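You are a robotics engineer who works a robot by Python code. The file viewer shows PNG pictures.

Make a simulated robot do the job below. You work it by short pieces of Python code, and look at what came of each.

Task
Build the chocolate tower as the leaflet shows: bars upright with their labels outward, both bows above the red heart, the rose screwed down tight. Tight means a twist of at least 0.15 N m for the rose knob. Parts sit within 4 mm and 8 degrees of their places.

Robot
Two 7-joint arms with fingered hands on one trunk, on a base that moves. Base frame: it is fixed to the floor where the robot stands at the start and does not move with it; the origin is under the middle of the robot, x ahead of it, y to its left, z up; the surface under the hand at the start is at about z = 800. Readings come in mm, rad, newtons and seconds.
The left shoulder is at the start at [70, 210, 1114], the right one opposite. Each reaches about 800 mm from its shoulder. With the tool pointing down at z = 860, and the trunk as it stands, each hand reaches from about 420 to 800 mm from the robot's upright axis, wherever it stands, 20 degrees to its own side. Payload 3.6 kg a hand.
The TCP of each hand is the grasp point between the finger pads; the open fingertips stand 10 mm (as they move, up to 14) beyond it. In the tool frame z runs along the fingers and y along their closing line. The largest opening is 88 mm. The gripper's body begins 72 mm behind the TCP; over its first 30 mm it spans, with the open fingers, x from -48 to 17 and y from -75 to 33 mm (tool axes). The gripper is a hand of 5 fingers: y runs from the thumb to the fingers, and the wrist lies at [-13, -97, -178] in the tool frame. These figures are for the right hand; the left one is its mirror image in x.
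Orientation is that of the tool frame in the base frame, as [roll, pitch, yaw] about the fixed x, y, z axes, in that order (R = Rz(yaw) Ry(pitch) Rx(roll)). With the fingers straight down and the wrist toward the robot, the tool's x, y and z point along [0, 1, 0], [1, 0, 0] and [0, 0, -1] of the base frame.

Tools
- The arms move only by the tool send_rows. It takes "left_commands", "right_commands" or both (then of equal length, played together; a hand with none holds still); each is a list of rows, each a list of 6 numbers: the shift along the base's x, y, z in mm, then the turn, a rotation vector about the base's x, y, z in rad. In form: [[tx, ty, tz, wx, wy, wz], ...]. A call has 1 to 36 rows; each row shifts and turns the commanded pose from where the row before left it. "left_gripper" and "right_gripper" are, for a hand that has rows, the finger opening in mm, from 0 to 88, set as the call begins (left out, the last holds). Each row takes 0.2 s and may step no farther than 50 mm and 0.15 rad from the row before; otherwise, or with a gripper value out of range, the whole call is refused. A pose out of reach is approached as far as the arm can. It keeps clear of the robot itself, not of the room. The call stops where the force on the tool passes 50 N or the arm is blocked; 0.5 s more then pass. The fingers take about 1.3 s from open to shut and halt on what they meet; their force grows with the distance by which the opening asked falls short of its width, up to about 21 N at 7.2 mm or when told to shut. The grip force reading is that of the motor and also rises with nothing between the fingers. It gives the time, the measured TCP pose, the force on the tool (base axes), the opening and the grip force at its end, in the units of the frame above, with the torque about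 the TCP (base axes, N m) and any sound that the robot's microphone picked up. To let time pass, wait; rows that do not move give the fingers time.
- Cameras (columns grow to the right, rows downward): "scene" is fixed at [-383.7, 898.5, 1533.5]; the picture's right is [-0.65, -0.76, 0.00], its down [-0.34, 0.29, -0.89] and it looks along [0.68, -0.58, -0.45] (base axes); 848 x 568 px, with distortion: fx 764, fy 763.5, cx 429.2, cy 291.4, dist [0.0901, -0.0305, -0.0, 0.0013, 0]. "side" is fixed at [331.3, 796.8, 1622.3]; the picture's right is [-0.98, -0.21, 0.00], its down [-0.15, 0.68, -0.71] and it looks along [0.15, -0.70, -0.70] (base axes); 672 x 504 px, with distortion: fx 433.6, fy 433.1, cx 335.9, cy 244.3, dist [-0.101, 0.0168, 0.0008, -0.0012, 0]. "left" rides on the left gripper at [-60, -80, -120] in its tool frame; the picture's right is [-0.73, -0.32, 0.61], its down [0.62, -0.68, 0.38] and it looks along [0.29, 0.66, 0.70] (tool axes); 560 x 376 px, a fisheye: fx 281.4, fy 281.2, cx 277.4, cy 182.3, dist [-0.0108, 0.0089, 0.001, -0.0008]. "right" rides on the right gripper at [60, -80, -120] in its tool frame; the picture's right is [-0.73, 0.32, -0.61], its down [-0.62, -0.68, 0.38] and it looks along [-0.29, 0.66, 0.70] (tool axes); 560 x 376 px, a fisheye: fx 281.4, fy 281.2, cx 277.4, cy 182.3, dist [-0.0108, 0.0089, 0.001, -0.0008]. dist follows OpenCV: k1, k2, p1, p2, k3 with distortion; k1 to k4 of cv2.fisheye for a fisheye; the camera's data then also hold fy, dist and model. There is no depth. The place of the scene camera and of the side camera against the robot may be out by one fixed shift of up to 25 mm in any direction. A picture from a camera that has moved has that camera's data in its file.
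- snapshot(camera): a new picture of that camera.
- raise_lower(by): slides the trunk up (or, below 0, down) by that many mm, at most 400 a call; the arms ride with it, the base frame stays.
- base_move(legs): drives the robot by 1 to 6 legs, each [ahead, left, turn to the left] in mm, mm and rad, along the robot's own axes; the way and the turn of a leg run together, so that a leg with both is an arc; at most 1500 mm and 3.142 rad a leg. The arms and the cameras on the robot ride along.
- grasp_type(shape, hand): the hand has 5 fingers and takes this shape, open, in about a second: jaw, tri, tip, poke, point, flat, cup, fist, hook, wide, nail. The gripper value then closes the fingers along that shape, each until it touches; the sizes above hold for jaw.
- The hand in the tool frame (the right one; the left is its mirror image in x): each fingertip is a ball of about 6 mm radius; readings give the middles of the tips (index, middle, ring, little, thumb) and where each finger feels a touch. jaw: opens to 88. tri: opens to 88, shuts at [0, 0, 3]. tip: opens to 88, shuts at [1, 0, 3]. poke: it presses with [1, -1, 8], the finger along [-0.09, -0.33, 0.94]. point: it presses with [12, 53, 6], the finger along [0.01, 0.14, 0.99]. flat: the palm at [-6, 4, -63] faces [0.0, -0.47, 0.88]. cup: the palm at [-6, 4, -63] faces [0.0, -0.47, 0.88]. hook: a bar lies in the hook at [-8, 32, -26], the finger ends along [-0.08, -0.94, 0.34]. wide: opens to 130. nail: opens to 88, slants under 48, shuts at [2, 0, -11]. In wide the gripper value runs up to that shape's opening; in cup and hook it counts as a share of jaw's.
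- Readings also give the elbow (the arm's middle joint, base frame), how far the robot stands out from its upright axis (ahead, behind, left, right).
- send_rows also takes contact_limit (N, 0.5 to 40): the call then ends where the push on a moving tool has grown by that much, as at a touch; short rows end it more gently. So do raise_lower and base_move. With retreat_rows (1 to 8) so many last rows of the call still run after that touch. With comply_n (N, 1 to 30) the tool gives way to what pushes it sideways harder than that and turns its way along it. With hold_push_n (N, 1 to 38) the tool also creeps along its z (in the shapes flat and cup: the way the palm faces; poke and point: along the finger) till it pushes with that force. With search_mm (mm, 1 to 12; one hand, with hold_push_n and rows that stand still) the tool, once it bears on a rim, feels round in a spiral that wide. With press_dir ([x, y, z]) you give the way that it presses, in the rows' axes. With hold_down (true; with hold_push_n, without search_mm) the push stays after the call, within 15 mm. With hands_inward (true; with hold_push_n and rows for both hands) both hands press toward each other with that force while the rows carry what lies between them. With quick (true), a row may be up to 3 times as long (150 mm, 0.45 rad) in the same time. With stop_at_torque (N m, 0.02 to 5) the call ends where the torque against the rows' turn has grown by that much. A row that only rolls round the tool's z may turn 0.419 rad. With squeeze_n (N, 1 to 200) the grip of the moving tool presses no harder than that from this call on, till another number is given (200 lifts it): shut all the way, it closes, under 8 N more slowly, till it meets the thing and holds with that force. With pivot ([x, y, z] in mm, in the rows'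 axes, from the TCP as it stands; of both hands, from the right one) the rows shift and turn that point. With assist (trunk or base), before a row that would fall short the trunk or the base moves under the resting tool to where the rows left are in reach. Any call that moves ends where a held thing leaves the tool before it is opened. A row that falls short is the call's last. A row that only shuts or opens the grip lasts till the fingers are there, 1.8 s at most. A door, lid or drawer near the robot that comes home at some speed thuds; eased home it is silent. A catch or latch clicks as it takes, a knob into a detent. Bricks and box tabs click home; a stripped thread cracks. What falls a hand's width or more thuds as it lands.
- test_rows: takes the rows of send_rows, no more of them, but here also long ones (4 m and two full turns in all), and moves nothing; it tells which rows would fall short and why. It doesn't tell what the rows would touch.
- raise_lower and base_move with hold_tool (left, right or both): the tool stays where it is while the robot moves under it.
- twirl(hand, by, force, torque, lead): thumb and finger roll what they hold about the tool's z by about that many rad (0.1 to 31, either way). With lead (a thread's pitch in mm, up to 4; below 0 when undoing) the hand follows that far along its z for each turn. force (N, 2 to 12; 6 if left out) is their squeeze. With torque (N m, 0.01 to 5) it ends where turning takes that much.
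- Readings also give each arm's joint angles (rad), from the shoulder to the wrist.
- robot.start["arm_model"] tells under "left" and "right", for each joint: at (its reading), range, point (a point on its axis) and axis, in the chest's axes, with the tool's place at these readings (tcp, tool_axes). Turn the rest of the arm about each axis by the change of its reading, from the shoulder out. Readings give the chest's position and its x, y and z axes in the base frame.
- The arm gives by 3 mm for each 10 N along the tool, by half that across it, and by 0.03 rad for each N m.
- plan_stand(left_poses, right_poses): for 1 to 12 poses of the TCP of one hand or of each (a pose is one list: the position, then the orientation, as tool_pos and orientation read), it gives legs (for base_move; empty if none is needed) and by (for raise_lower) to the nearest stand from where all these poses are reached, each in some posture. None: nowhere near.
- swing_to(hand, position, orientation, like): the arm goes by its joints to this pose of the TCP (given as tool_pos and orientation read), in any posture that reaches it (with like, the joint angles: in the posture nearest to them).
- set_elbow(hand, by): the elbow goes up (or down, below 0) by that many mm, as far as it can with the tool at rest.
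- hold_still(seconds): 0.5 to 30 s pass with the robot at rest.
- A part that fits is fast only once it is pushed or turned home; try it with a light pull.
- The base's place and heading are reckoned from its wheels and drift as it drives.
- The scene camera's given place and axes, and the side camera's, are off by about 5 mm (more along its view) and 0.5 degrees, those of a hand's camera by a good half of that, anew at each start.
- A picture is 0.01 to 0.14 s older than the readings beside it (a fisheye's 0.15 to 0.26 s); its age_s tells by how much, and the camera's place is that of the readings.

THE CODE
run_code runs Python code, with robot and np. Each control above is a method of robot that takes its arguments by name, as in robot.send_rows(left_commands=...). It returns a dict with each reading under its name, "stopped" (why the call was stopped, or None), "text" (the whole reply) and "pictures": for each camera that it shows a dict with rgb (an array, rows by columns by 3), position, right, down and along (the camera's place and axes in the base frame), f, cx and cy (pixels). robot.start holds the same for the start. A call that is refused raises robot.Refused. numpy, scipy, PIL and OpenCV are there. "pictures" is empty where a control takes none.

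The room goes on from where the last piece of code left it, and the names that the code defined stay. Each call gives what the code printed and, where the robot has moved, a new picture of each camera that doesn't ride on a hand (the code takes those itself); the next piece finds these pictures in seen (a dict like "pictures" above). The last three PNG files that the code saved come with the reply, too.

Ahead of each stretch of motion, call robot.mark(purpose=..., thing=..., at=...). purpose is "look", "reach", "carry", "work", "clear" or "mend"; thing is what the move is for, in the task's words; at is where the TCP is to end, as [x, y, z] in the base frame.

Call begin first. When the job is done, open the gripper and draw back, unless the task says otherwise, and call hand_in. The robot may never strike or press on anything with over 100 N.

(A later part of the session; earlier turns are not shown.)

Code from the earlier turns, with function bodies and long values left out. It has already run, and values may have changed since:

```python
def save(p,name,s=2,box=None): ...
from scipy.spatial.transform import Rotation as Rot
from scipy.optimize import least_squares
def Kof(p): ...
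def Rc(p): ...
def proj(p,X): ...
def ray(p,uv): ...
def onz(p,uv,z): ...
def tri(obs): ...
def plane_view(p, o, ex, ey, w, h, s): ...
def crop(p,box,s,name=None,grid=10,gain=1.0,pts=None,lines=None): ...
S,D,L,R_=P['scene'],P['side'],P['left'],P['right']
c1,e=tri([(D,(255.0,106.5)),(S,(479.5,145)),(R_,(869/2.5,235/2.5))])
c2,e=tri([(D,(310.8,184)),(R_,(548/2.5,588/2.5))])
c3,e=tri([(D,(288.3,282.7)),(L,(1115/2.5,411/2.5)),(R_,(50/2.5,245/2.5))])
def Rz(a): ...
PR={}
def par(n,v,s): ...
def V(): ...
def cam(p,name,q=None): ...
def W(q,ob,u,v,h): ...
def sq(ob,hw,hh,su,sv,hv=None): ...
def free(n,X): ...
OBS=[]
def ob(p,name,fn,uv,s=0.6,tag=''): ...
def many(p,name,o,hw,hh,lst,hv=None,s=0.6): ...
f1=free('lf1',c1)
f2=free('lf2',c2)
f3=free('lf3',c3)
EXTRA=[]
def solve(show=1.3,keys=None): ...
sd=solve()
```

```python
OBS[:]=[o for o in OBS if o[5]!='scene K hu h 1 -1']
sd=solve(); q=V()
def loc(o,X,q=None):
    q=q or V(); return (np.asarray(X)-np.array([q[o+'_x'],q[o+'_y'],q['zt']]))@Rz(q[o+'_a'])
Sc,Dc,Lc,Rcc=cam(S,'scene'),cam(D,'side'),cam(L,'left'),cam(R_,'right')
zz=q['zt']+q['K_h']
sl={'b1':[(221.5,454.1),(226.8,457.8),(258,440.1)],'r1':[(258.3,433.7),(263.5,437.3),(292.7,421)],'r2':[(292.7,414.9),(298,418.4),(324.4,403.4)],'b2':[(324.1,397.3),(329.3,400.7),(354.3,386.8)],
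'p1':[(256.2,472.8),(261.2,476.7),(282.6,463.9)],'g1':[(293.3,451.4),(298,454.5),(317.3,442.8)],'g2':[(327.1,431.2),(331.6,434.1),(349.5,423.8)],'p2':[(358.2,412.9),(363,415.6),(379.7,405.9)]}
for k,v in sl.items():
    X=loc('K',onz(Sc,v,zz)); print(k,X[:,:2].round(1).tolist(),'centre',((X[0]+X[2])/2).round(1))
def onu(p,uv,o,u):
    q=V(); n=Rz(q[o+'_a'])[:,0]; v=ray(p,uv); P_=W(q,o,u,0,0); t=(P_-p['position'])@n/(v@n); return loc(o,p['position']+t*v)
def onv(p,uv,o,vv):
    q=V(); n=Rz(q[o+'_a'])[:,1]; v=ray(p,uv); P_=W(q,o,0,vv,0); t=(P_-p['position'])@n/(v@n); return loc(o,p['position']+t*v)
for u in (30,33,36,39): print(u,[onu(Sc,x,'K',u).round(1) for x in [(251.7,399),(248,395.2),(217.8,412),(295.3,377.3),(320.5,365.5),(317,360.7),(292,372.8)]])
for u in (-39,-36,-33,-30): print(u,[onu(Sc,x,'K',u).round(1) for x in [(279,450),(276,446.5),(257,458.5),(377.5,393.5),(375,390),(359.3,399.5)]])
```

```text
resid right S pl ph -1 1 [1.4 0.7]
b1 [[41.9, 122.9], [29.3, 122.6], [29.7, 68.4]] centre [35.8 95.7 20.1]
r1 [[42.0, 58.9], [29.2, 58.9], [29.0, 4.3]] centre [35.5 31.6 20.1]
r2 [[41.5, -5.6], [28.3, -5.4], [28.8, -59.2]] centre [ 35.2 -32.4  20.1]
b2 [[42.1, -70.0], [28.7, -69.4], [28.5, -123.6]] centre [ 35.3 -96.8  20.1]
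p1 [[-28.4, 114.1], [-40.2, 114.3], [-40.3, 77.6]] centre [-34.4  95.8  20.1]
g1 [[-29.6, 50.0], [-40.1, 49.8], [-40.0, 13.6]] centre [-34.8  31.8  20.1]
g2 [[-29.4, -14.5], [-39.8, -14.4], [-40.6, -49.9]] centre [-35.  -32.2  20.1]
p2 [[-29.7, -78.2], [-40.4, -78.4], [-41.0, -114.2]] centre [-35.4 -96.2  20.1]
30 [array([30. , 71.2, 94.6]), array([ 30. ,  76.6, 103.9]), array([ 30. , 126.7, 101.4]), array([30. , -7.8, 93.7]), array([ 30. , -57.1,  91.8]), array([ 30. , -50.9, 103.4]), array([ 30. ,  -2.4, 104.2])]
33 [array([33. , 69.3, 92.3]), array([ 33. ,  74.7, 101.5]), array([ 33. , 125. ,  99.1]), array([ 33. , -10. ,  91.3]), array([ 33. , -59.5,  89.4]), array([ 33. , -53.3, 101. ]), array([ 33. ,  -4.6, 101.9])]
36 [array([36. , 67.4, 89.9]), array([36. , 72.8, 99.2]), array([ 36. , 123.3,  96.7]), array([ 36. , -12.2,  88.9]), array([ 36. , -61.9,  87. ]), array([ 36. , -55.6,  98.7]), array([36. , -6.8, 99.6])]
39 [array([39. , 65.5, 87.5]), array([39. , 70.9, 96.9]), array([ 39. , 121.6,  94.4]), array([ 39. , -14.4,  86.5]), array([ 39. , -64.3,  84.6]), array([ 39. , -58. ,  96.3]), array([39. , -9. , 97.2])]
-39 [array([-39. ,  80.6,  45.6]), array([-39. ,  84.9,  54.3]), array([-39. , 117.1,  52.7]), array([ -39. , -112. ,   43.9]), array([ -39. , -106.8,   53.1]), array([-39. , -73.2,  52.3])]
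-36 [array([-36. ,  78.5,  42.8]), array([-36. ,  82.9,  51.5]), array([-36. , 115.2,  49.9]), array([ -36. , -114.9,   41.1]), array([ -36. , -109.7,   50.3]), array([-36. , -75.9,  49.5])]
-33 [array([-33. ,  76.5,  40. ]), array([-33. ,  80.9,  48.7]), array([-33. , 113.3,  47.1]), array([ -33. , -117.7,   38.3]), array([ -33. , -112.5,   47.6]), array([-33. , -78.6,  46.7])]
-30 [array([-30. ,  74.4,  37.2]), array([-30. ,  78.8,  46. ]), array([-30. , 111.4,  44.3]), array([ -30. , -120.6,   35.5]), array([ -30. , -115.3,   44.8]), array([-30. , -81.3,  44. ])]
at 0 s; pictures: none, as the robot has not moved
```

```python
AM=robot.start['arm_model']
def rodr(a,t):
    K=np.array([[0,-a[2],a[1]],[a[2],0,-a[0]],[-a[1],a[0],0]]); return np.eye(3)+np.sin(t)*K+(1-np.cos(t))*K@K
ARM={}
for h in('left','right'):
    m=AM[h]; ax=np.array(m['axis']);ax/=np.linalg.norm(ax,axis=1,keepdims=True)
    ARM[h]=dict(q0=np.array(m['at']),lo=np.array(m['range'])[:,0],hi=np.array(m['range'])[:,1],pt=np.array(m['point']),ax=ax,tcp=np.array(m['tcp']),R=Rot.from_matrix(np.array(m['tool_axes']).T).as_matrix())
def fk(h,qq):
    A=ARM[h];R=np.eye(3);t=np.zeros(3);pts=[];axs=[]
    for i in range(7):
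        pts.append(R@A['pt'][i]+t);axs.append(R@A['ax'][i])
        Ri=rodr(A['ax'][i],qq[i]-A['q0'][i]); ti=A['pt'][i]-Ri@A['pt'][i]
        t=R@ti+t;R=R@Ri
    return R@A['tcp']+t,R@A['R'],np.array(pts),np.array(axs)
def ik(h,p,R,q0,mar=0.0,it=60):
    A=ARM[h];qq=np.clip(np.array(q0,float),A['lo']+mar,A['hi']-mar)
    for k in range(it):
        pp,RR,pts,axs=fk(h,qq)
        M=R@RR.T; w=Rot.from_matrix(M).as_rotvec()
        e=np.r_[(p-pp)/300,w]
        if np.linalg.norm(e)<1e-3: break
        J=np.vstack([np.cross(axs,pp-pts).T/300,axs.T])
        for _ in range(3):
            dq=J.T@np.linalg.solve(J@J.T+2e-3*np.eye(6),e)
            bad=((qq<=A['lo']+mar+1e-9)&(dq<0))|((qq>=A['hi']-mar-1e-9)&(dq>0))
            if not bad.any():break
            J[:,bad]=0
        n=np.abs(dq).max()
        if n>0.5:dq*=0.5/n
        qq=np.clip(qq+dq,A['lo']+mar,A['hi']-mar)
    return qq,np.linalg.norm(e),pts
R0=np.array([[0,1,0],[1,0,0],[0,0,-1.]]).T
def ori(head,tilt=0,pitch=0):
    # head: heading of tool y (deg); tilt: about tool y; pitch about tool x
    return Rz(np.radians(head))@R0@rodr([0,1,0],np.radians(tilt))@rodr([1,0,0],np.radians(pitch))
def rpy(R): return Rot.from_matrix(R).as_euler('xyz')
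def pose(p,R): return [float(x) for x in p]+[float(x) for x in rpy(R)]
for h in ARM:
    pts=ARM[h]['pt'];print(h,np.linalg.norm(pts[3]-pts[1]),np.linalg.norm(pts[5]-pts[3]), (pts[5]-ARM[h]['tcp'])@ARM[h]['R'])
print(ori(0,30)[:,2])
q=V(); ka=np.degrees(q['K_a']); sa=np.degrees(q['S_a'])
BAR={k:W(q,'K',35.3,v,88) for k,v in dict(b1=96,r1=32,r2=-32,b2=-96).items()}
BAR.update({k:W(q,'K',-35,v,40) for k,v in dict(p1=96,g1=32,g2=-32,p2=-96).items()})
print(BAR)
import time;t=time.time()
print(robot.plan_stand(left_poses=[pose(BAR['b2'],ori(ka+90)),pose(BAR['r2'],ori(ka+90)),pose(W(q,'S',0,32,108),ori(sa)),pose(W(q,'S',32,0,108),ori(sa-90)),pose(W(q,'S',0,32,170),ori(sa)),pose(W(q,'S',32,0,170),ori(sa-90))]),time.time()-t)
for nm,X in [('table front L',onz(Dc,(411,498),q['zt'])),('table front R',onz(Dc,(402,96.5),q['zt'])),('back R',onz(Dc,(272,92),q['zt'])),('back L',onz(Dc,(108,462),q['zt']))]: print(nm,X.round())
```

```text
left 308.1326662332314 292.6895112572366 [  12.60804483  -96.89048781 -177.88771902]
right 308.1347432536616 292.6416750908865 [ -12.62394192  -96.83277571 -177.7704971 ]
[ 0.         0.5       -0.8660254]
{'b1': array([473.758271  , 502.38481362, 890.8221015 ]), 'r1': array([481.40485398, 438.84325424, 890.8221015 ]), 'r2': array([489.05143695, 375.30169486, 890.8221015 ]), 'b2': array([496.69801992, 311.76013547, 890.8221015 ]), 'p1': array([403.96183937, 493.98552014, 842.8221015 ]), 'g1': array([411.60842234, 430.44396075, 842.8221015 ]), 'g2': array([419.25500532, 366.90240137, 842.8221015 ]), 'p2': array([426.90158829, 303.36084199, 842.8221015 ])}
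{'stopped': None, 'text': 'legs: [[150.0, -225.0, 0.0]]\nby: 0.0', 'legs': [[150.0, -225.0, 0.0]], 'by': 0.0, 'pictures': {}} 0.4182415008544922
table front L [245. 550. 803.]
table front R [ 422. -999.  803.]
back R [ 983. -922.  803.]
back L [799. 615. 803.]
at 0 s; pictures: scene, side
```

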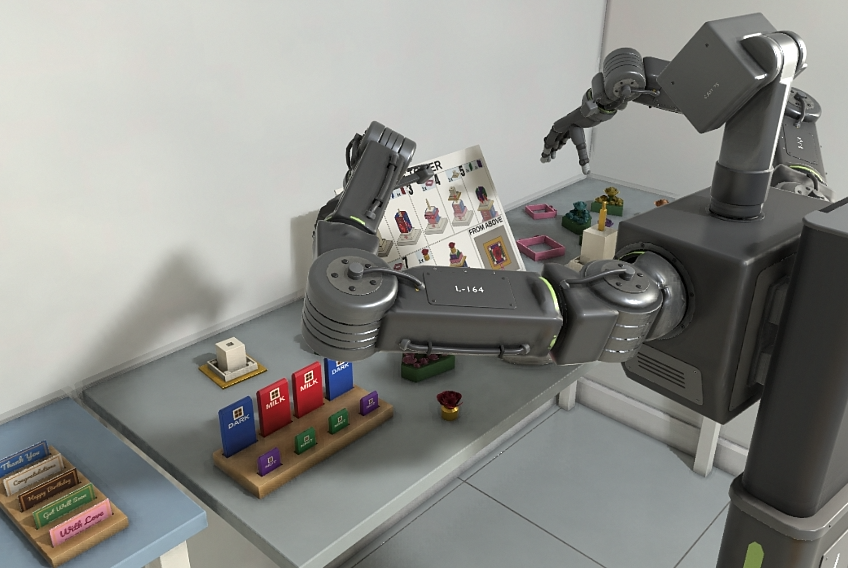

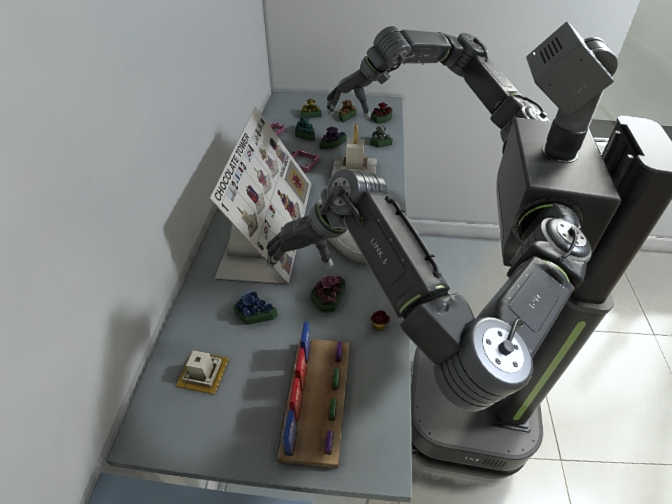

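```python
def marg(h,p,R,B):
    # B=(x,y,heading,dz) ; returns best wrist margin (deg), reach
    sg=1 if h=='left' else -1
    Rb=Rz(B[2]); o=np.array([B[0]+2.8,B[1],1114.6+B[3]])
    w=(p+R@np.array([sg*12.6,-96.9,-177.9])-o)@Rb; d=(R@np.array([0,.605,.796]))@Rb
    s=np.array([67.2,sg*210.2,0]); v=w-s; Ld=np.linalg.norm(v)
    if Ld>585 or Ld<230: return -abs(Ld-585)/2-1 if Ld>585 else -50,Ld
    n=v/Ld; a=(308.1**2-292.7**2+Ld**2)/(2*Ld); r=np.sqrt(308.1**2-a*a)
    e1=np.cross(n,[0,0,1.]);e1/=np.linalg.norm(e1);e2=np.cross(e1,n)
    t=np.linspace(0,2*np.pi,72,endpoint=False)[:,None]
    E=s+a*n+r*(np.cos(t)*e1+np.sin(t)*e2)
    u=(E-s)/308.1; f=(w-E)/292.7
    ang=np.degrees(np.arccos(np.clip(f@d,-1,1)))
    ok=(u[:,1]*sg>-0.36)&(E[:,2]+o[2]>990)
    if not ok.any(): return -60,Ld
    return (81-ang[ok]).max(),Ld
def slotpos(k,h,r=32): 
    a={'back':0,'left':90,'front':180,'right':-90}[k]; return W(q,'S',r*np.cos(np.radians(a)),r*np.sin(np.radians(a)),h)
rot={'back':-180,'left':-90,'front':0,'right':90}
def pairs(bar,slot,hd,tilt,B,h='left',hh=108,r=32):
    m1=marg(h,BAR[bar],ori(ka+hd,tilt),B); 
    m2=marg(h,slotpos(slot,hh,r),ori(sa+hd+rot[slot],tilt),B); m3=marg(h,slotpos(slot,hh+45,r),ori(sa+hd+rot[slot],tilt),B)
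    return m1[0],min(m2[0],m3[0])
import itertools
grid=[(x,y,np.radians(a),dz) for x in (100,150,200) for y in range(-500,1,50) for a in (-60,-45,-30,-15,0,15) for dz in (0,80,160,240)]
for bar,slot,opts in [('b2','left',[(90,0)]),('r2','back',[(90,0)]),('r1','front',[(-90,-45),(-90,-60),(90,0)]),('b2','right',[(-90,-45),(-90,-60),(90,0),(90,20)]),('b1','right',[(-90,-45),(90,0),(90,20)])]:
    for hd,tl in opts:
        res=sorted([(min(pairs(bar,slot,hd,tl,B)),B) for B in grid],reverse=True)[:3]
        print(bar,slot,hd,tl,[(round(m),(B[0],B[1],round(np.degrees(B[2])),B[3])) for m,B in res])
print(ori(-90,-45)[:,2],ori(90,20)[:,2])
```

```text
b2 left 90 0 [(60, (100, -250, -45, 0)), (58, (100, -300, -30, 0)), (58, (100, -150, -60, 80))]
r2 back 90 0 [(78, (200, -250, 0, 80)), (78, (100, -200, -30, 80)), (78, (150, -250, -15, 80))]
r1 front -90 -45 [(-2, (200, -100, -30, 80)), (-2, (150, 0, -60, 80)), (-3, (150, -100, -30, 0))]
r1 front -90 -60 [(-3, (200, -100, -30, 0)), (-3, (150, 0, -60, 0)), (-3, (200, -100, 0, 0))]
r1 front 90 0 [(37, (200, -300, -45, 160)), (36, (200, -200, -60, 240)), (34, (150, -200, -60, 240))]
b2 right -90 -45 [(12, (200, 0, -30, 160)), (11, (200, 0, -30, 240)), (9, (200, 0, -45, 160))]
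b2 right -90 -60 [(-1, (100, -50, -60, 80)), (-1, (150, 0, -45, 240)), (-1, (150, -150, -30, 80))]
b2 right 90 0 [(60, (200, -300, -60, 240)), (57, (200, -350, -60, 160)), (56, (200, -250, -60, 240))]
b2 right 90 20 [(68, (200, -250, -60, 240)), (66, (200, -200, -60, 240)), (65, (200, -250, -60, 160))]
b1 right -90 -45 [(-3, (150, -50, -15, 0)), (-6, (200, -50, -30, 80)), (-7, (150, -50, -30, 0))]
b1 right 90 0 [(43, (200, -150, -60, 160)), (43, (200, -200, -45, 240)), (40, (200, -100, -60, 240))]
b1 right 90 20 [(59, (200, -100, -60, 240)), (58, (200, -100, -60, 160)), (57, (200, -150, -60, 160))]
[-7.07106781e-01 -4.32978028e-17 -7.07106781e-01] [-3.42020143e-01  2.09426937e-17 -9.39692621e-01]
at 0 s; pictures: none, as the robot has not moved
```

```python
def tochest(p,R,B):
    Rb=Rz(B[2]); o=np.array([B[0],B[1],1114.6+B[3]])+Rb@np.array([6,0,0])
    return (p-o)@Rb,Rb.T@R
poses={'b2':(BAR['b2'],ori(ka+90)),'b1':(BAR['b1'],ori(ka+90)),'p1':(BAR['p1'],ori(ka+90)),'p2':(BAR['p2'],ori(ka+90))}
for s_ in rot:
    poses[s_]=(slotpos(s_,108),ori(sa+90+rot[s_])); poses[s_+'U']=(slotpos(s_,190,24),ori(sa+90+rot[s_]))
grid=[(x,y,np.radians(a),dz) for x in (100,140,180,220) for y in range(-400,1,40) for a in (-75,-60,-45,-30,-15,0) for dz in (80,140,200,260)]
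t=time.time();res=[]
for B in grid:
    ms=[]
    for k in ['b1','p1','front','frontU','right','rightU','left','leftU','back','backU']:
        ms.append(marg('left',*poses[k],B)[0])
        if ms[-1]<0:break
    res.append((min(ms),B,np.round(ms)))
res.sort(key=lambda x:-x[0])
for m,B,ms in res[:15]: print(round(m),B[0],B[1],round(np.degrees(B[2])),B[3],ms)
for a in (0,-15,-30,-45):
    m,B,ms=[r for r in res if round(np.degrees(r[1][2]))==a][0];print(round(m),B[0],B[1],round(np.degrees(B[2])),B[3],ms)
print(time.time()-t)
```

```text
21 220 -80 -75 200 [77. 78. 25. 21. 49. 47. 45. 44. 37. 38.]
21 180 -240 -45 140 [59. 65. 27. 21. 41. 36. 28. 39. 50. 56.]
20 180 -80 -75 200 [75. 78. 24. 20. 43. 40. 52. 53. 45. 46.]
19 140 -120 -75 140 [61. 67. 27. 19. 38. 32. 58. 63. 54. 60.]
18 180 -200 -45 200 [70. 75. 22. 18. 40. 37. 26. 30. 50. 51.]
18 140 -80 -75 200 [71. 76. 23. 18. 36. 34. 59. 61. 53. 55.]
17 180 -160 -60 140 [69. 74. 25. 17. 42. 37. 39. 43. 46. 53.]
17 220 -120 -60 200 [80. 78. 22. 17. 46. 44. 28. 30. 39. 41.]
17 140 -200 -45 200 [66. 72. 22. 17. 33. 31. 34. 39. 58. 59.]
17 220 -40 -75 260 [77. 77. 18. 17. 43. 44. 44. 43. 42. 40.]
16 180 -120 -60 200 [79. 79. 21. 16. 40. 38. 36. 39. 47. 49.]
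16 100 -80 -75 200 [66. 74. 20. 16. 29. 27. 66. 70. 62. 63.]
16 140 -160 -60 140 [66. 73. 24. 16. 36. 31. 46. 53. 55. 61.]
15 180 -40 -75 260 [79. 77. 16. 15. 37. 38. 51. 51. 49. 47.]
15 220 -200 -45 200 [73. 75. 21. 19. 46. 44. 15. 22. 42. 42.]
-2 180 -240 0 260 [66. 75. -2.]
4 220 -320 -15 140 [57. 64.  4.  6. 35. 29.  8. 17. 59. 64.]
14 180 -280 -30 140 [58. 66. 18. 14. 35. 30. 20. 30. 58. 63.]
21 180 -240 -45 140 [59. 65. 27. 21. 41. 36. 28. 39. 50. 56.]
0.8725566864013672
at 0 s; pictures: none, as the robot has not moved
```

```python
ST=robot.start
def cur(r,h): return np.array(r[h+'_tool_pos'],float),Rot.from_euler('xyz',r[h+'_orientation']).as_matrix()
def virt(p,R,B):
    pc,Rc_=tochest(p,R,B); return pc+np.array([2.8,0,1114.6]),Rc_
def rows_to(p0,R0_,wps,split=1.2):
    rows=[]
    for p,R in wps:
        w=Rot.from_matrix(R@R0_.T).as_rotvec(); rows.append([*(p-p0),*w]); p0,R0_=p,R
    return [[float(x) for x in r] for r in rows]
def upz(p,z): return np.array([p[0],p[1],z])
def pathfor(bar,slot,hh,r,hd=90,tl=0,zc=1040):
    P_=BAR[bar];Q=slotpos(slot,hh,r); h0=ka+hd;h1=sa+hd+rot[slot]
    wps=[(P_+[0,0,60],ori(h0,tl)),(P_,ori(h0,tl)),(P_+[0,0,50],ori(h0,tl))]
    for s in (1/3,2/3): wps.append((upz(P_+(Q-P_)*s,zc)+[50,0,0],ori(h0+(h1-h0)*s,tl)))
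    wps+=[(upz(Q,zc),ori(h1,tl)),(Q,ori(h1,tl))]
    return wps
p0,Rs=cur(ST,'left')
for B in [(180,-240,np.radians(-45),140),(180,-280,np.radians(-30),140)]:
  for bar,slot in [('b2','right'),('r2','front'),('r1','back'),('b1','left')]:
    wps=[virt(p,R,B) for p,R in pathfor(bar,slot,108,32)]
    t=time.time();r=robot.test_rows(left_commands=rows_to(p0,Rs,wps)); print(B,bar,slot,round(time.time()-t,1),r['text'])
print(r.keys())
```

```text
(180, -240, np.float64(-0.7853981633974483), 140) b2 right 0.6 left hand would fall short: row 1, 2, 3, 4, 5, 7 (row 1: joint 3, 6 at its end (1 is at the shoulder); short by 691.0 mm and 2.147 rad; another posture of the arm reaches the last pose; with assist the robot looks for a place from which the rows are in reach)
left fingertips at the last pose, as now bent (base frame): [[328.0, 84.0, 769.0], [338.0, 75.0, 768.0], [349.0, 66.0, 771.0], [360.0, 59.0, 787.0], [393.0, 159.0, 770.0]]
(180, -240, np.float64(-0.7853981633974483), 140) r2 front 0.6 left hand would fall short: row 1, 2, 3, 4, 5, 6, 7 (row 1: joint 3, 6 at its end (1 is at the shoulder); short by 751.0 mm and 2.164 rad; another posture of the arm reaches the last pose; with assist the robot looks for a place from which the rows are in reach)
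left fingertips at the last pose, as now bent (base frame): [[282.0, 148.0, 769.0], [272.0, 138.0, 768.0], [263.0, 127.0, 771.0], [257.0, 116.0, 787.0], [356.0, 83.0, 770.0]]
(180, -240, np.float64(-0.7853981633974483), 140) r1 back 0.7 left hand would fall short: row 1, 2, 3, 4, 5, 6, 7 (row 1: joint 3, 6 at its end (1 is at the shoulder); short by 811.0 mm and 2.182 rad; another posture of the arm reaches the last pose; with assist the robot looks for a place from which the rows are in reach)
left fingertips at the last pose, as now bent (base frame): [[392.0, 130.0, 769.0], [401.0, 140.0, 768.0], [410.0, 151.0, 771.0], [417.0, 163.0, 787.0], [317.0, 195.0, 770.0]]
(180, -240, np.float64(-0.7853981633974483), 140) b1 left 0.6 left hand would fall short: row 1, 2, 3, 4, 5, 6, 7 (row 1: joint 3, 6 at its end (1 is at the shoulder); short by 872.0 mm and 2.199 rad; another posture of the arm reaches the last pose; with assist the robot looks for a place from which the rows are in reach)
left fingertips at the last pose, as now bent (base frame): [[346.0, 194.0, 769.0], [336.0, 204.0, 768.0], [325.0, 213.0, 771.0], [313.0, 219.0, 787.0], [281.0, 120.0, 770.0]]
(180, -280, np.float64(-0.5235987755982988), 140) b2 right 0.6 left hand would fall short: row 1, 2, 3, 4, 5, 6 (row 1: joint 3, 6 at its end (1 is at the shoulder); short by 601.0 mm and 1.868 rad; another posture of the arm reaches the last pose; with assist the robot looks for a place from which the rows are in reach)
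left fingertips at the last pose, as now bent (base frame): [[318.0, 30.0, 769.0], [325.0, 18.0, 768.0], [334.0, 7.0, 771.0], [343.0, -2.0, 787.0], [400.0, 85.0, 770.0]]
(180, -280, np.float64(-0.5235987755982988), 140) r2 front 0.7 left hand would fall short: row 1, 2, 3, 4, 5, 6, 7 (row 1: joint 3, 6 at its end (1 is at the shoulder); short by 658.0 mm and 1.885 rad; another posture of the arm reaches the last pose; with assist the robot looks for a place from which the rows are in reach)
left fingertips at the last pose, as now bent (base frame): [[290.0, 104.0, 769.0], [278.0, 96.0, 768.0], [267.0, 88.0, 771.0], [258.0, 79.0, 787.0], [345.0, 22.0, 770.0]]
(180, -280, np.float64(-0.5235987755982988), 140) r1 back 0.7 left hand would fall short: row 1, 2, 3, 4, 5, 6, 7 (row 1: joint 3, 6 at its end (1 is at the shoulder); short by 717.0 mm and 1.902 rad; another posture of the arm reaches the last pose; with assist the robot looks for a place from which the rows are in reach)
left fingertips at the last pose, as now bent (base frame): [[392.0, 57.0, 769.0], [404.0, 65.0, 768.0], [415.0, 73.0, 771.0], [424.0, 83.0, 787.0], [337.0, 140.0, 770.0]]
(180, -280, np.float64(-0.5235987755982988), 140) b1 left 0.6 left hand would fall short: row 1, 2, 3, 4, 5, 6, 7 (row 1: joint 3, 6 at its end (1 is at the shoulder); short by 776.0 mm and 1.937 rad; the last pose is in reach with the trunk moved by -50.0 mm; with assist the robot looks for a place from which the rows are in reach)
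left fingertips at the last pose, as now bent (base frame): [[364.0, 132.0, 769.0], [357.0, 144.0, 768.0], [348.0, 155.0, 771.0], [339.0, 164.0, 787.0], [282.0, 77.0, 770.0]]
dict_keys(['stopped', 'text', 'left hand would fall short', 'left fingertips at the last pose, as now bent (base frame)', 'pictures'])
at 0 s; pictures: scene, side
```

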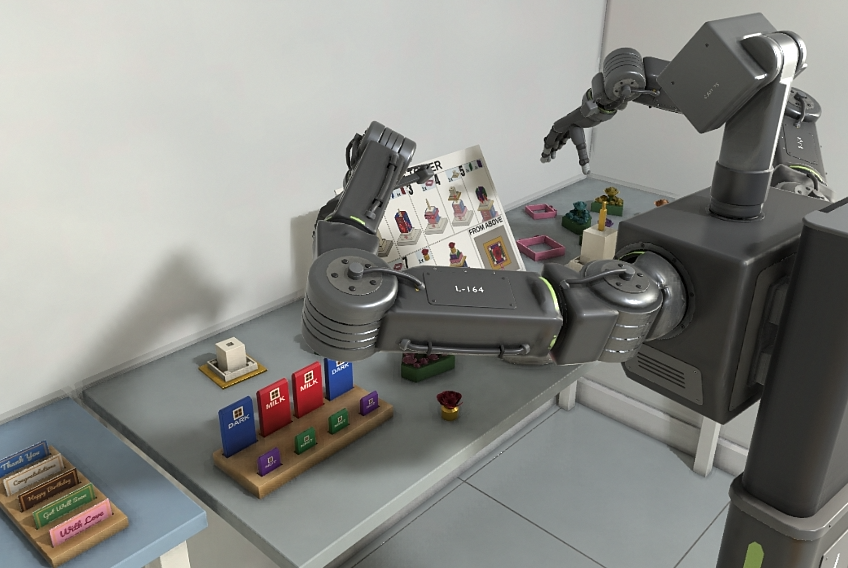

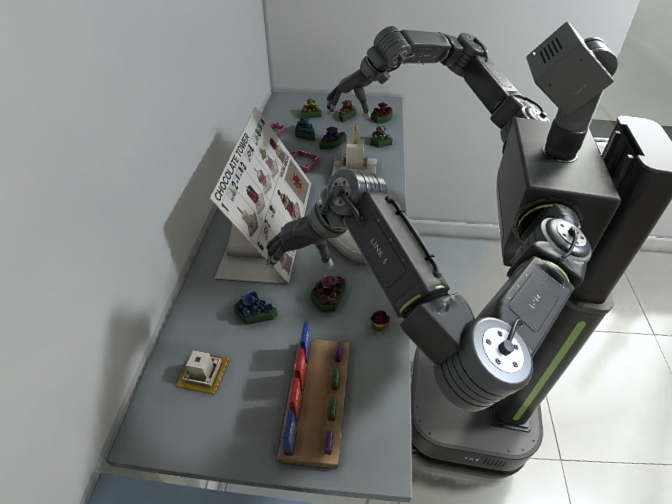

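```python
def rodv(a,t):
    K=np.array([[0,-a[2],a[1]],[a[2],0,-a[0]],[-a[1],a[0],0]]); t=np.asarray(t)[...,None,None]
    return np.eye(3)+np.sin(t)*K+(1-np.cos(t))*(K@K)
def sub1(a,u,v):
    u=u-(u@a)[...,None]*a; v=v-(v@a)[...,None]*a
    return np.arctan2(np.cross(u,v)@a,(u*v).sum(-1))
def dec3(a1,a2,a3,M,br):
    v=M@a3; c12=a1@a2; n=np.cross(a1,a2)
    al=(c12*(a2@a3)-v@a1)/(c12**2-1); be=(c12*(v@a1)-(a2@a3))/(c12**2-1)
    g=np.sqrt(np.maximum(1-al**2-be**2-2*al*be*c12,0)/(n@n))*br
    c=al[:,None]*a1+be[:,None]*a2+g[:,None]*n
    t2=sub1(a2,np.broadcast_to(a3,c.shape),c); t1=sub1(a1,c,v)
    M3=np.swapaxes(rodv(a1,t1)@rodv(a2,t2),1,2)@M
    t3=sub1(a3,np.broadcast_to(a2,c.shape),M3@a2)
    return np.stack([t1,t2,t3],1)
for h in ARM:
    A=ARM[h]; A['q4s']=np.linspace(0.35,2.513,400)
    A['d4']=np.array([np.linalg.norm(A['pt'][3]+rodr(A['ax'][3],x-A['q0'][3])@(A['pt'][5]-A['pt'][3])-A['pt'][1]) for x in A['q4s']])
    A['wl']=(A['pt'][5]-A['tcp'])@A['R']
    print(h,A['d4'][[0,20,50,100,-1]])
def aik(h,p,R,N=72):
    A=ARM[h];S_=A['pt'][1];w=p+R@A['wl'];v=w-S_;d=np.linalg.norm(v)
    if d>A['d4'][0] or d<A['d4'][-1]: return None
    q4=np.interp(d,A['d4'][::-1],A['q4s'][::-1]);R4=rodr(A['ax'][3],q4-A['q0'][3])
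    v0=A['pt'][3]+R4@(A['pt'][5]-A['pt'][3])-S_;n=v/d;n0=v0/np.linalg.norm(v0);e0=A['pt'][3]-S_
    f0=e0-n0*(e0@n0);f0/=np.linalg.norm(f0); f=np.array([0,0,1.])-n*n[2];f/=np.linalg.norm(f)
    Ra=np.c_[n,f,np.cross(n,f)]@np.c_[n0,f0,np.cross(n0,f0)].T
    sw=np.linspace(-np.pi,np.pi,N,endpoint=False);Ms=rodv(n,sw)@Ra
    Mw=np.swapaxes(Ms@R4,1,2)@(R@A['R'].T); E=S_+Ms@e0
    out=[];mid=(A['lo']+A['hi'])/2
    for b1 in(1,-1):
        t=dec3(*A['ax'][:3],Ms,b1)
        for b2 in(1,-1):
            u=dec3(*A['ax'][4:],Mw,b2)
            Q=np.c_[t,np.full(N,q4-A['q0'][3]),u]+A['q0'];Q=(Q-mid+np.pi)%(2*np.pi)-np.pi+mid
            out.append(Q)
    out=np.array(out); m=np.minimum(out-A['lo'],A['hi']-out)
    return out,m,E,sw
def best(h,p,R,B,verbose=False):
    r=aik(h,*tochest(p,R,B))
    if r is None: return -1,None
    Q,m,E,sw=r; mm=m.min(-1)-5*(E[:,2]+1114.6+B[3]<980)[None]
    i=np.unravel_index(mm.argmax(),mm.shape)
    if verbose:
        for b in range(4):
            ok=mm[b]>0.03
            if ok.any(): j=mm[b].argmax(); print('    br',b,'sw',np.degrees(sw[ok]).round().astype(int)[[0,-1]],ok.sum(),'best',round(np.degrees(sw[j])),mm[b,j].round(2),Q[b,j].round(2),E[j].round())
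    return mm[i],Q[i]
m,Q=best('left',p0,Rs,(-3.2,0,0,0),True); print(fk('left',Q)[0])
t=time.time();res=[]
poses['r2']=(BAR['r2'],ori(ka+90))
grid=[(x,y,np.radians(a),dz) for x in (100,140,180,220) for y in range(-400,1,40) for a in (-60,-45,-30,-15,0) for dz in (80,140,200,260)]
for B in grid:
    ms=[]
    for k in ['frontU','b1','p1','front','right','rightU','left','leftU','back','backU']:
        ms.append(best('left',*poses[k],B)[0])
        if ms[-1]<0:break
    res.append((min(ms),B,np.round(ms,2)))
res.sort(key=lambda x:-x[0])
for m,B,ms in res[:15]: print(round(m,2),B[0],B[1],round(np.degrees(B[2])),B[3],ms)
print(time.time()-t)
```

```text
left [599.00494133 595.59632741 587.20913816 564.6521794  240.72208334]
right [598.96108781 595.55397067 587.16927318 564.61708514 240.7272458 ]
    br 0 sw [-90 -70] 5 best -75 0.28 [ 2.5   1.06 -2.29  2.03  1.49 -1.1   0.93] [182. 468. 124.]
    br 1 sw [-90 -70] 5 best -75 0.28 [ 2.5   1.06 -2.29  2.03 -1.65  1.1  -2.21] [182. 468. 124.]
    br 2 sw [-90 -40] 11 best -70 0.39 [-0.54  2.13  0.72  2.03  1.54 -1.02  0.93] [177. 460. 143.]
    br 3 sw [-90 -40] 11 best -70 0.39 [-0.54  2.13  0.72  2.03 -1.61  1.02 -2.21] [177. 460. 143.]
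[501.67971718 265.98220355 -54.91829755]
0.11 180 -240 -30 80 [0.11 0.85 0.7  0.15 0.43 0.37 0.17 0.12 0.21 0.12]
0.1 140 -320 -15 80 [0.1  0.49 0.73 0.13 0.31 0.25 0.16 0.11 0.38 0.29]
0.09 220 -160 -45 140 [0.13 0.86 0.69 0.15 0.53 0.51 0.11 0.2  0.24 0.09]
0.09 140 -240 -30 140 [0.1  0.42 0.66 0.12 0.38 0.35 0.09 0.16 0.42 0.27]
0.08 180 -240 -30 140 [0.15 0.52 0.59 0.14 0.44 0.41 0.08 0.17 0.31 0.16]
0.08 180 -160 -45 140 [0.08 0.71 0.76 0.11 0.49 0.43 0.08 0.15 0.32 0.17]
0.08 180 -200 -30 140 [0.08 0.75 0.33 0.1  0.44 0.41 0.13 0.21 0.41 0.27]
0.07 220 -200 -30 140 [0.07 0.72 0.65 0.09 0.5  0.47 0.09 0.16 0.32 0.18]
0.07 220 -80 -60 140 [0.07 0.69 0.49 0.11 0.54 0.5  0.08 0.13 0.28 0.14]
0.07 180 -200 -30 260 [0.09 0.79 0.74 0.09 0.45 0.44 0.07 0.1  0.72 0.48]
0.07 220 -120 -45 200 [0.1  0.76 0.64 0.1  0.52 0.52 0.07 0.14 0.5  0.31]
0.07 180 -320 -15 140 [0.13 0.42 0.55 0.13 0.4  0.36 0.07 0.08 0.35 0.2 ]
0.07 140 -240 -30 80 [0.07 0.8  0.74 0.1  0.36 0.3  0.14 0.17 0.32 0.23]
0.07 220 -240 -30 140 [0.16 0.59 0.7  0.17 0.48 0.47 0.12 0.14 0.22 0.07]
0.07 100 -240 -30 200 [0.07 0.48 0.58 0.08 0.33 0.3  0.07 0.11 0.67 0.48]
11.38908839225769
at 0 s; pictures: none, as the robot has not moved
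```

```python
def best01(h,p,R,B,brs=(0,1)):
    r=aik(h,*tochest(p,R,B),N=72)
    if r is None: return -1
    Q,m,E,sw=r; mm=m.min(-1)-5*(E[:,2]+1114.6+B[3]<980)[None]
    return mm[list(brs)].max()
def pr(bar,slot,hd,tl,B,small=False):
    hh,r_,up=(160,23,35) if small else (108,32,45)
    m=best01('left',BAR[bar],ori(ka+hd,tl),B)
    if m<0: return m
    for p,R in [(slotpos(slot,hh+up,r_),ori(sa+hd+rot[slot],tl)),(slotpos(slot,hh,r_),ori(sa+hd+rot[slot],tl)),(BAR[bar]+[0,0,50],ori(ka+hd,tl))]:
        m=min(m,best01('left',p,R,B))
        if m<0:break
    return m
grid=[(x,y,np.radians(a),dz) for x in (100,160,220) for y in range(-400,1,50) for a in (-45,-30,-15,0) for dz in (0,80,160,240)]
t=time.time();TAB={}
for bar,slot,opts in [('b2','left',[(90,0)]),('b1','left',[(90,0)]),('r1','back',[(90,0)]),('r2','front',[(-90,45),(-90,60),(90,0),(90,-20)]),('b2','right',[(-90,45),(90,0)])]:
    for hd,tl in opts:
        v=np.array([pr(bar,slot,hd,tl,B) for B in grid]);TAB[bar,slot,hd,tl]=v
        print(bar,slot,hd,tl,[(round(v[i],2),(grid[i][0],grid[i][1],round(np.degrees(grid[i][2])),grid[i][3])) for i in np.argsort(-v)[:4]])
print(time.time()-t)
for combo in [[('b1','left',90,0),('r1','back',90,0),('r2','front',-90,60),('b2','right',90,0)],[('b1','left',90,0),('r1','back',90,0),('b2','right',90,0)],[('b1','left',90,0),('r1','back',90,0),('r2','front',-90,45)],[('b1','left',90,0),('r1','back',90,0),('r2','front',90,0),('b2','right',90,0)]]:
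    M=np.array([TAB[k] for k in combo]);v=M.min(0)
    print(combo)
    for i in np.argsort(-v)[:4]: print('  ',M[:,i].round(2),(grid[i][0],grid[i][1],round(np.degrees(grid[i][2])),grid[i][3]))
```

```text
b2 left 90 0 [(np.float64(0.31), (100, -350, 0, 0)), (np.float64(0.31), (100, -300, 0, 0)), (np.float64(0.29), (100, -250, -15, 0)), (np.float64(0.28), (100, -200, -15, 0))]
b1 left 90 0 [(np.float64(0.31), (100, -300, 0, 0)), (np.float64(0.29), (100, -250, -15, 0)), (np.float64(0.28), (100, -200, -15, 0)), (np.float64(0.27), (160, -250, -15, 0))]
r1 back 90 0 [(np.float64(0.74), (160, -300, 0, 240)), (np.float64(0.72), (100, -300, 0, 160)), (np.float64(0.7), (100, -300, 0, 80)), (np.float64(0.69), (100, -300, 0, 0))]
r2 front -90 45 [(np.float64(0.32), (160, -200, 0, 240)), (np.float64(0.3), (100, -100, -15, 240)), (np.float64(0.3), (100, -150, -15, 240)), (np.float64(0.28), (100, -200, 0, 240))]
r2 front -90 60 [(np.float64(0.35), (100, -200, 0, 160)), (np.float64(0.31), (100, -150, -15, 240)), (np.float64(0.27), (100, -50, -30, 240)), (np.float64(0.26), (100, -150, -15, 160))]
r2 front 90 0 [(np.float64(0.25), (220, -400, -15, 80)), (np.float64(0.24), (220, -400, -15, 0)), (np.float64(0.23), (220, -300, -30, 80)), (np.float64(0.23), (220, -350, -30, 80))]
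r2 front 90 -20 [(np.float64(0.2), (220, -300, -45, 80)), (np.float64(0.2), (160, -400, -15, 0)), (np.float64(0.19), (220, -350, -30, 80)), (np.float64(0.18), (220, -350, -30, 0))]
b2 right -90 45 [(np.float64(-0.0), (100, -200, -30, 0)), (np.float64(-0.0), (100, -350, 0, 80)), (np.float64(-0.0), (160, -200, -30, 80)), (np.float64(-0.0), (220, -250, -15, 80))]
b2 right 90 0 [(np.float64(0.51), (160, -350, -45, 240)), (np.float64(0.5), (220, -250, -30, 160)), (np.float64(0.47), (220, -300, -30, 160)), (np.float64(0.47), (220, -200, -45, 160))]
40.916908979415894
[('b1', 'left', 90, 0), ('r1', 'back', 90, 0), ('r2', 'front', -90, 60), ('b2', 'right', 90, 0)]
   [0.14 0.51 0.11 0.17] (100, -150, -30, 160)
   [0.11 0.59 0.1  0.21] (160, -200, -15, 160)
   [0.11 0.34 0.1  0.23] (160, -50, -45, 240)
   [0.13 0.48 0.09 0.16] (160, -100, -30, 160)
[('b1', 'left', 90, 0), ('r1', 'back', 90, 0), ('b2', 'right', 90, 0)]
   [0.26 0.3  0.27] (160, -200, -30, 0)
   [0.19 0.22 0.29] (220, -250, -15, 0)
   [0.19 0.42 0.29] (160, -250, -15, 80)
   [0.27 0.4  0.18] (160, -250, -15, 0)
[('b1', 'left', 90, 0), ('r1', 'back', 90, 0), ('r2', 'front', -90, 45)]
   [0.19 0.61 0.18] (100, -250, 0, 80)
   [0.18 0.51 0.19] (100, -100, -30, 240)
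   [0.17 0.41 0.2 ] (100, 0, -45, 240)
   [0.16 0.46 0.17] (100, -50, -30, 160)
[('b1', 'left', 90, 0), ('r1', 'back', 90, 0), ('r2', 'front', 90, 0), ('b2', 'right', 90, 0)]
   [0.1  0.11 0.1  0.18] (220, -150, -45, 80)
   [0.1  0.19 0.12 0.37] (160, -250, -30, 80)
   [0.09 0.22 0.15 0.29] (220, -150, -45, 160)
   [0.09 0.4  0.1  0.35] (160, -300, -15, 160)
at 0 s; pictures: none, as the robot has not moved
```

```python
g3=sorted(set(B[:3] for B in grid))
def bydz(k,b): 
    idx=[i for i,B in enumerate(grid) if B[:3]==b]; v=TAB[k][idx]; return v.max(),grid[idx[v.argmax()]][3]
for fr in [('r2','front',-90,60),('r2','front',-90,45),('r2','front',90,0)]:
    ks=[('b1','left',90,0),('r1','back',90,0),fr,('b2','right',90,0)]
    rs=sorted([(min(bydz(k,b)[0] for k in ks),b) for b in g3],reverse=True)[:6]
    print(fr)
    for m,b in rs: print('  ',b[0],b[1],round(np.degrees(b[2])),[(round(float(bydz(k,b)[0]),2),bydz(k,b)[1]) for k in ks])
B=(160,-250,np.radians(-25),100)
for k,(p,R) in poses.items():
    print(k);best('left',p,R,B,True)
```

```text
('r2', 'front', -90, 60)
   160 -100 -30 [(0.17, 0), (0.48, 160), (0.15, 240), (0.16, 160)]
   100 -150 -30 [(0.24, 0), (0.64, 80), (0.11, 160), (0.17, 160)]
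   160 -200 -15 [(0.21, 0), (0.59, 160), (0.1, 160), (0.21, 160)]
   160 -50 -45 [(0.2, 0), (0.44, 160), (0.1, 240), (0.23, 240)]
   100 -50 -45 [(0.15, 240), (0.54, 160), (0.17, 240), (0.09, 80)]
   220 -250 0 [(0.08, 0), (0.63, 240), (0.07, 160), (0.15, 80)]
('r2', 'front', -90, 45)
   160 -200 -15 [(0.21, 0), (0.59, 160), (0.17, 240), (0.21, 160)]
   100 -150 -30 [(0.24, 0), (0.64, 80), (0.15, 240), (0.17, 160)]
   160 -100 -30 [(0.17, 0), (0.48, 160), (0.13, 240), (0.16, 160)]
   100 -100 -45 [(0.13, 0), (0.64, 160), (0.1, 240), (0.26, 160)]
   220 -200 -15 [(0.11, 0), (0.51, 240), (0.1, 240), (0.28, 160)]
   160 -150 -30 [(0.26, 0), (0.56, 160), (0.1, 240), (0.32, 240)]
('r2', 'front', 90, 0)
   220 -150 -45 [(0.21, 0), (0.28, 240), (0.15, 160), (0.31, 240)]
   160 -250 -30 [(0.1, 80), (0.43, 240), (0.14, 160), (0.43, 240)]
   160 -300 -15 [(0.13, 80), (0.57, 240), (0.1, 160), (0.37, 240)]
   160 -150 -45 [(0.17, 0), (0.34, 160), (0.09, 240), (0.37, 160)]
   160 -200 -30 [(0.26, 0), (0.47, 240), (0.09, 160), (0.4, 240)]
   220 -200 -30 [(0.21, 0), (0.43, 240), (0.08, 240), (0.42, 240)]
b2
    br 0 sw [ 15 135] 25 best 95 0.56 [ 1.24  0.45  1.99  1.95 -0.9  -0.84 -0.49] [314. 367. -96.]
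    br 1 sw [  5 120] 21 best 80 0.52 [1.46 0.54 2.04 1.95 2.25 0.67 2.45] [314. 390. -40.]
    br 2 sw [-75  40] 22 best -25 0.44 [ 0.52  2.12 -1.71  1.95  0.9  -0.81  2.55] [ -4. 487. 116.]
    br 3 sw [-75  25] 21 best -15 0.45 [ 0.24  2.11 -1.58  1.95 -2.24  0.69 -0.46] [ 35. 488. 129.]
b1
    br 0 sw [-180  175] 47 best 40 0.69 [ 2.18  1.32  1.87  1.1  -2.15 -0.25 -0.09] [114. 514.  22.]
    br 1 sw [-130  175] 27 best 25 0.24 [ 2.73  1.34  1.56  1.1   0.21  0.17 -2.67] [ 84. 515.  40.]
    br 2 sw [-170   40] 41 best 5 0.6 [ 0.3   1.84 -1.97  1.1   2.2  -0.24  1.35] [ 40. 513.  51.]
    br 3 sw [-130   30] 33 best 15 0.75 [-0.04  1.82 -1.79  1.1  -0.47  0.18 -2.13] [ 62. 515.  48.]
p1
    br 0 sw [-180  175] 47 best 40 0.73 [ 2.23  1.45  1.84  1.17 -1.4  -0.21 -0.92] [ 79. 518.  -0.]
    br 1 sw [-130  130] 28 best 40 0.73 [2.23 1.45 1.84 1.17 1.74 0.21 2.22] [ 79. 518.  -0.]
    br 2 sw [-105   40] 30 best 35 0.64 [-0.51  1.69 -1.62  1.17 -1.43 -0.16 -0.96] [ 69. 518.   7.]
    br 3 sw [-105   40] 30 best 35 0.64 [-0.51  1.69 -1.62  1.17  1.71  0.16  2.18] [ 69. 518.   7.]
p2
    br 0 sw [ 15 130] 24 best 25 0.51 [ 2.45  1.12  1.92  2.01  0.16 -0.54 -2.49] [145. 498.  79.]
    br 1 sw [ 55 130] 16 best 105 0.32 [1.01 0.45 2.19 2.01 2.54 0.95 2.5 ] [ 284.  364. -155.]
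    br 2 sw [-65  40] 19 best 25 0.46 [-0.69  2.02 -1.22  2.01  0.16 -0.54 -2.49] [145. 498.  79.]
    br 3 sw [-65  10] 16 best -35 0.32 [ 1.09  2.22 -2.22  2.01 -2.54  0.94 -0.62] [-89. 469.  61.]
back
    br 0 sw [-135  -50] 18 best -110 0.34 [ 0.85  0.78 -1.22  2.17  0.89 -1.07  0.28] [ 253.  407. -147.]
    br 1 sw [-120  -50] 15 best -90 0.34 [ 1.28  0.82 -1.71  2.17 -2.24  0.82 -2.61] [288. 414. -68.]
backU
    br 0 sw [-120  -45] 16 best -105 0.23 [ 1.13  0.8  -1.26  2.28  1.08 -1.16  0.42] [282. 412. -90.]
    br 1 sw [-120  -45] 16 best -105 0.23 [ 1.13  0.8  -1.26  2.28 -2.06  1.16 -2.72] [282. 412. -90.]
    br 2 sw [-60 -60] 1 best -60 0.07 [-1.08  2.49  0.86  2.28  1.05 -0.51  0.89] [303. 379. 104.]
    br 3 sw [-60 -60] 1 best -60 0.07 [-1.08  2.49  0.86  2.28 -2.09  0.51 -2.26] [303. 379. 104.]
left
    br 0 sw [-45 -35] 3 best -40 0.08 [ 2.01 -0.07 -2.4   2.27  1.16 -1.26  2.92] [352. 169. 111.]
    br 1 sw [-45 -20] 6 best -40 0.15 [ 2.01 -0.07 -2.4   2.27 -1.99  1.26 -0.22] [352. 169. 111.]
leftU
    br 0 sw [-45  -5] 9 best -35 0.19 [ 2.29 -0.01 -2.28  2.33  1.41 -1.19  2.75] [310. 186. 188.]
    br 1 sw [-45  -5] 9 best -35 0.19 [ 2.29 -0.01 -2.28  2.33 -1.73  1.19 -0.39] [310. 186. 188.]
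front
    br 0 sw [-45 -25] 5 best -35 0.13 [ 1.96 -0.25 -2.41  1.65  2.36 -1.28 -2.84] [346. 116.  92.]
    br 1 sw [-40 -25] 4 best -35 0.13 [ 1.96 -0.25 -2.41  1.65 -0.78  1.29  0.3 ] [346. 116.  92.]
frontU
    br 0 sw [-30 -30] 1 best -30 0.04 [ 2.19 -0.2  -2.35  1.72  2.5  -1.38 -2.94] [321. 130. 156.]
    br 1 sw [-30 -15] 4 best -20 0.11 [ 2.28 -0.29 -2.45  1.72 -0.5   1.3   0.09] [301. 104. 171.]
right
    br 0 sw [-95 -45] 11 best -60 0.36 [ 1.71  0.26 -2.18  1.57  2.5  -1.01 -1.8 ] [369. 267.  26.]
    br 1 sw [-95 -35] 13 best -60 0.39 [ 1.71  0.26 -2.18  1.57 -0.64  1.01  1.35] [369. 267.  26.]
rightU
    br 0 sw [-85 -50] 8 best -60 0.29 [ 1.88  0.33 -2.12  1.68  2.57 -1.1  -1.73] [355. 287.  78.]
    br 1 sw [-85 -35] 11 best -55 0.34 [ 1.94  0.3  -2.2   1.68 -0.48  1.07  1.35] [353. 277.  93.]
r2
    br 0 sw [ 10 140] 26 best 35 0.63 [ 2.25  0.99  1.93  1.73 -0.39 -0.19 -1.82] [188. 481.  84.]
    br 1 sw [ 10 120] 21 best 50 0.56 [1.94 0.91 2.01 1.73 2.26 0.31 1.99] [228. 469.  50.]
    br 2 sw [-90  45] 27 best -10 0.49 [ 0.26  2.07 -1.69  1.73  1.01 -0.51  2.51] [ 32. 493. 117.]
    br 3 sw [-90  45] 26 best 0 0.5 [-0.01  2.06 -1.56  1.73 -2.18  0.4  -0.46] [ 68. 494. 120.]
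at 0 s; pictures: none, as the robot has not moved
```

```python
def short(r):
    t=r['text'].split('\n')[0]; return t[:170]
def vt(B,wps,h='left',st=None):
    p0,Rs=cur(st or ST,h)
    w=[virt(p,R,B) for p,R in wps]
    return short(robot.test_rows(**{h+'_commands':rows_to(p0,Rs,w)}))
def approach(bar,hd,tl):
    P_=BAR[bar]; return [(P_+[30,-60,110],ori(ka+hd*0.45,tl*0.5)),(P_+[0,0,60],ori(ka+hd,tl)),(P_,ori(ka+hd,tl)),(P_+[0,0,50],ori(ka+hd,tl))]
def carry(bar,slot,hd,tl,hh=108,r=32,zc=1010,bul=40):
    P_=BAR[bar];Q=slotpos(slot,hh,r); h0=ka+hd;h1=sa+hd+rot[slot];wps=[]
    for s in (.25,.5,.75): wps.append((upz(P_+(Q-P_)*s,zc)+[bul*np.sin(np.pi*s),0,0],ori(h0+(h1-h0)*s,tl)))
    return wps+[(upz(Q,zc),ori(h1,tl)),(Q,ori(h1,tl))]
for B in [(120,-280,0,0),(120,-280,0,80),(160,-250,0,80),(160,-250,0,160),(160,-220,np.radians(-15),0),(160,-220,np.radians(-15),120)]:
    print(B)
    for bar,slot,hd,tl in [('b2','left',90,0),('r2','back',90,0),('r1','front',-90,45),('b1','right',90,0)]:
        print('   ',bar,slot,vt(B,approach(bar,hd,tl)+carry(bar,slot,hd,tl)))
```

```text
(120, -280, 0, 0)
    b2 left left hand would fall short: row 1, 2, 3, 4, 5, 6 (row 1: joint 3, 6 at its end (1 is at the shoulder); short by 141.0 mm and 0.401 rad; another posture of the arm reaches
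    r2 back left hand would fall short: row 1, 2, 3, 4, 5, 6 (row 1: joint 3, 6 at its end (1 is at the shoulder); short by 185.0 mm and 0.436 rad; another posture of the arm reaches
    r1 front left hand would fall short: row 2, 3, 4, 5, 7, 8, 9 (row 2: joint 6 at its end (1 is at the shoulder); short by 28.0 mm and 0.297 rad; another posture of the arm reaches 
    b1 right left hand would fall short: row 5, 6, 7, 8, 9 (row 5: joint 6 at its end (1 is at the shoulder); short by 226.0 mm and 0.367 rad; the last pose is in reach with the trunk
(120, -280, 0, 80)
    b2 left left hand would fall short: row 7, 8, 9 (row 7: joint 2, 6 at its end (1 is at the shoulder); short by 74.0 mm and 0.175 rad; another posture of the arm reaches the last 
    r2 back every row is in reach
    r1 front left hand would fall short: row 2, 3, 4, 5, 7, 8, 9 (row 2: joint 3, 5 at its end (1 is at the shoulder); short by 23.0 mm and 0.262 rad; another posture of the arm reach
    b1 right left hand would fall short: row 5, 6, 7, 8, 9 (row 5: joint 6 at its end (1 is at the shoulder); short by 170.0 mm and 0.262 rad; another posture of the arm reaches the l
(160, -250, 0, 80)
    b2 left left hand would fall short: row 1, 2, 3, 4, 5, 6 (row 1: joint 6 at its end (1 is at the shoulder); short by 159.0 mm and 0.419 rad; another posture of the arm reaches th
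    r2 back left hand would fall short: row 6, 7, 8, 9 (row 6: joint 4 at its end (1 is at the shoulder); short by 86.0 mm and 0.349 rad; another posture of the arm reaches the last 
    r1 front left hand would fall short: row 2, 3, 4, 6, 7, 8, 9 (row 2: joint 5, 6 at its end (1 is at the shoulder); short by 6.0 mm and 0.07 rad; another posture of the arm reaches
    b1 right left hand would fall short: row 6, 7, 8, 9 (row 6: joint 2, 6, 7 at its end (1 is at the shoulder); short by 59.0 mm and 0.087 rad; another posture of the arm reaches the
(160, -250, 0, 160)
    b2 left left hand would fall short: row 7, 8, 9 (row 7: joint 2, 6 at its end (1 is at the shoulder); short by 146.0 mm and 0.349 rad; another posture of the arm reaches the last
    r2 back every row is in reach
    r1 front left hand would fall short: row 2, 3, 4, 5, 7, 8, 9 (row 2: joint 3, 6 at its end (1 is at the shoulder); short by 17.0 mm and 0.192 rad; another posture of the arm reach
    b1 right left hand would fall short: row 5, 6, 7, 8, 9 (row 5: joint 6 at its end (1 is at the shoulder); short by 132.0 mm and 0.209 rad; another posture of the arm reaches the l
(160, -220, np.float64(-0.2617993877991494), 0)
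    b2 left left hand would fall short: row 1, 2, 3, 4, 5, 6, 7 (row 1: joint 3, 6 at its end (1 is at the shoulder); short by 291.0 mm and 0.803 rad; another posture of the arm reac
    r2 back left hand would fall short: row 1, 2, 3, 4, 5, 6, 7 (row 1: joint 3, 6 at its end (1 is at the shoulder); short by 347.0 mm and 0.82 rad; another posture of the arm reach
    r1 front left hand would fall short: row 2, 3, 4, 6, 7, 8, 9 (row 2: joint 5, 6 at its end (1 is at the shoulder); short by 12.0 mm and 0.122 rad; another posture of the arm reach
    b1 right left hand would fall short: row 1, 2, 3, 4, 5, 6, 7, 8, 9 (row 1: joint 6 at its end (1 is at the shoulder); short by 463.0 mm and 0.873 rad; another posture of the arm r
(160, -220, np.float64(-0.2617993877991494), 120)
    b2 left left hand would fall short: row 1, 2, 3, 4, 5, 6, 7, 8 (row 1: joint 3, 6 at its end (1 is at the shoulder); short by 310.0 mm and 0.785 rad; another posture of the arm r
    r2 back left hand would fall short: row 1, 2, 3, 4, 5, 6, 7, 8 (row 1: joint 3, 6 at its end (1 is at the shoulder); short by 364.0 mm and 0.82 rad; another posture of the arm re
    r1 front left hand would fall short: row 2, 3, 4, 6, 7, 8, 9 (row 2: joint 5, 6, 7 at its end (1 is at the shoulder); short by 7.0 mm and 0.07 rad; another posture of the arm reac
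    b1 right left hand would fall short: row 1, 2, 6, 7, 8, 9 (row 1: joint 3, 6 at its end (1 is at the shoulder); short by 477.0 mm and 0.855 rad; another posture of the arm reaches
at 0 s; pictures: scene, side
```

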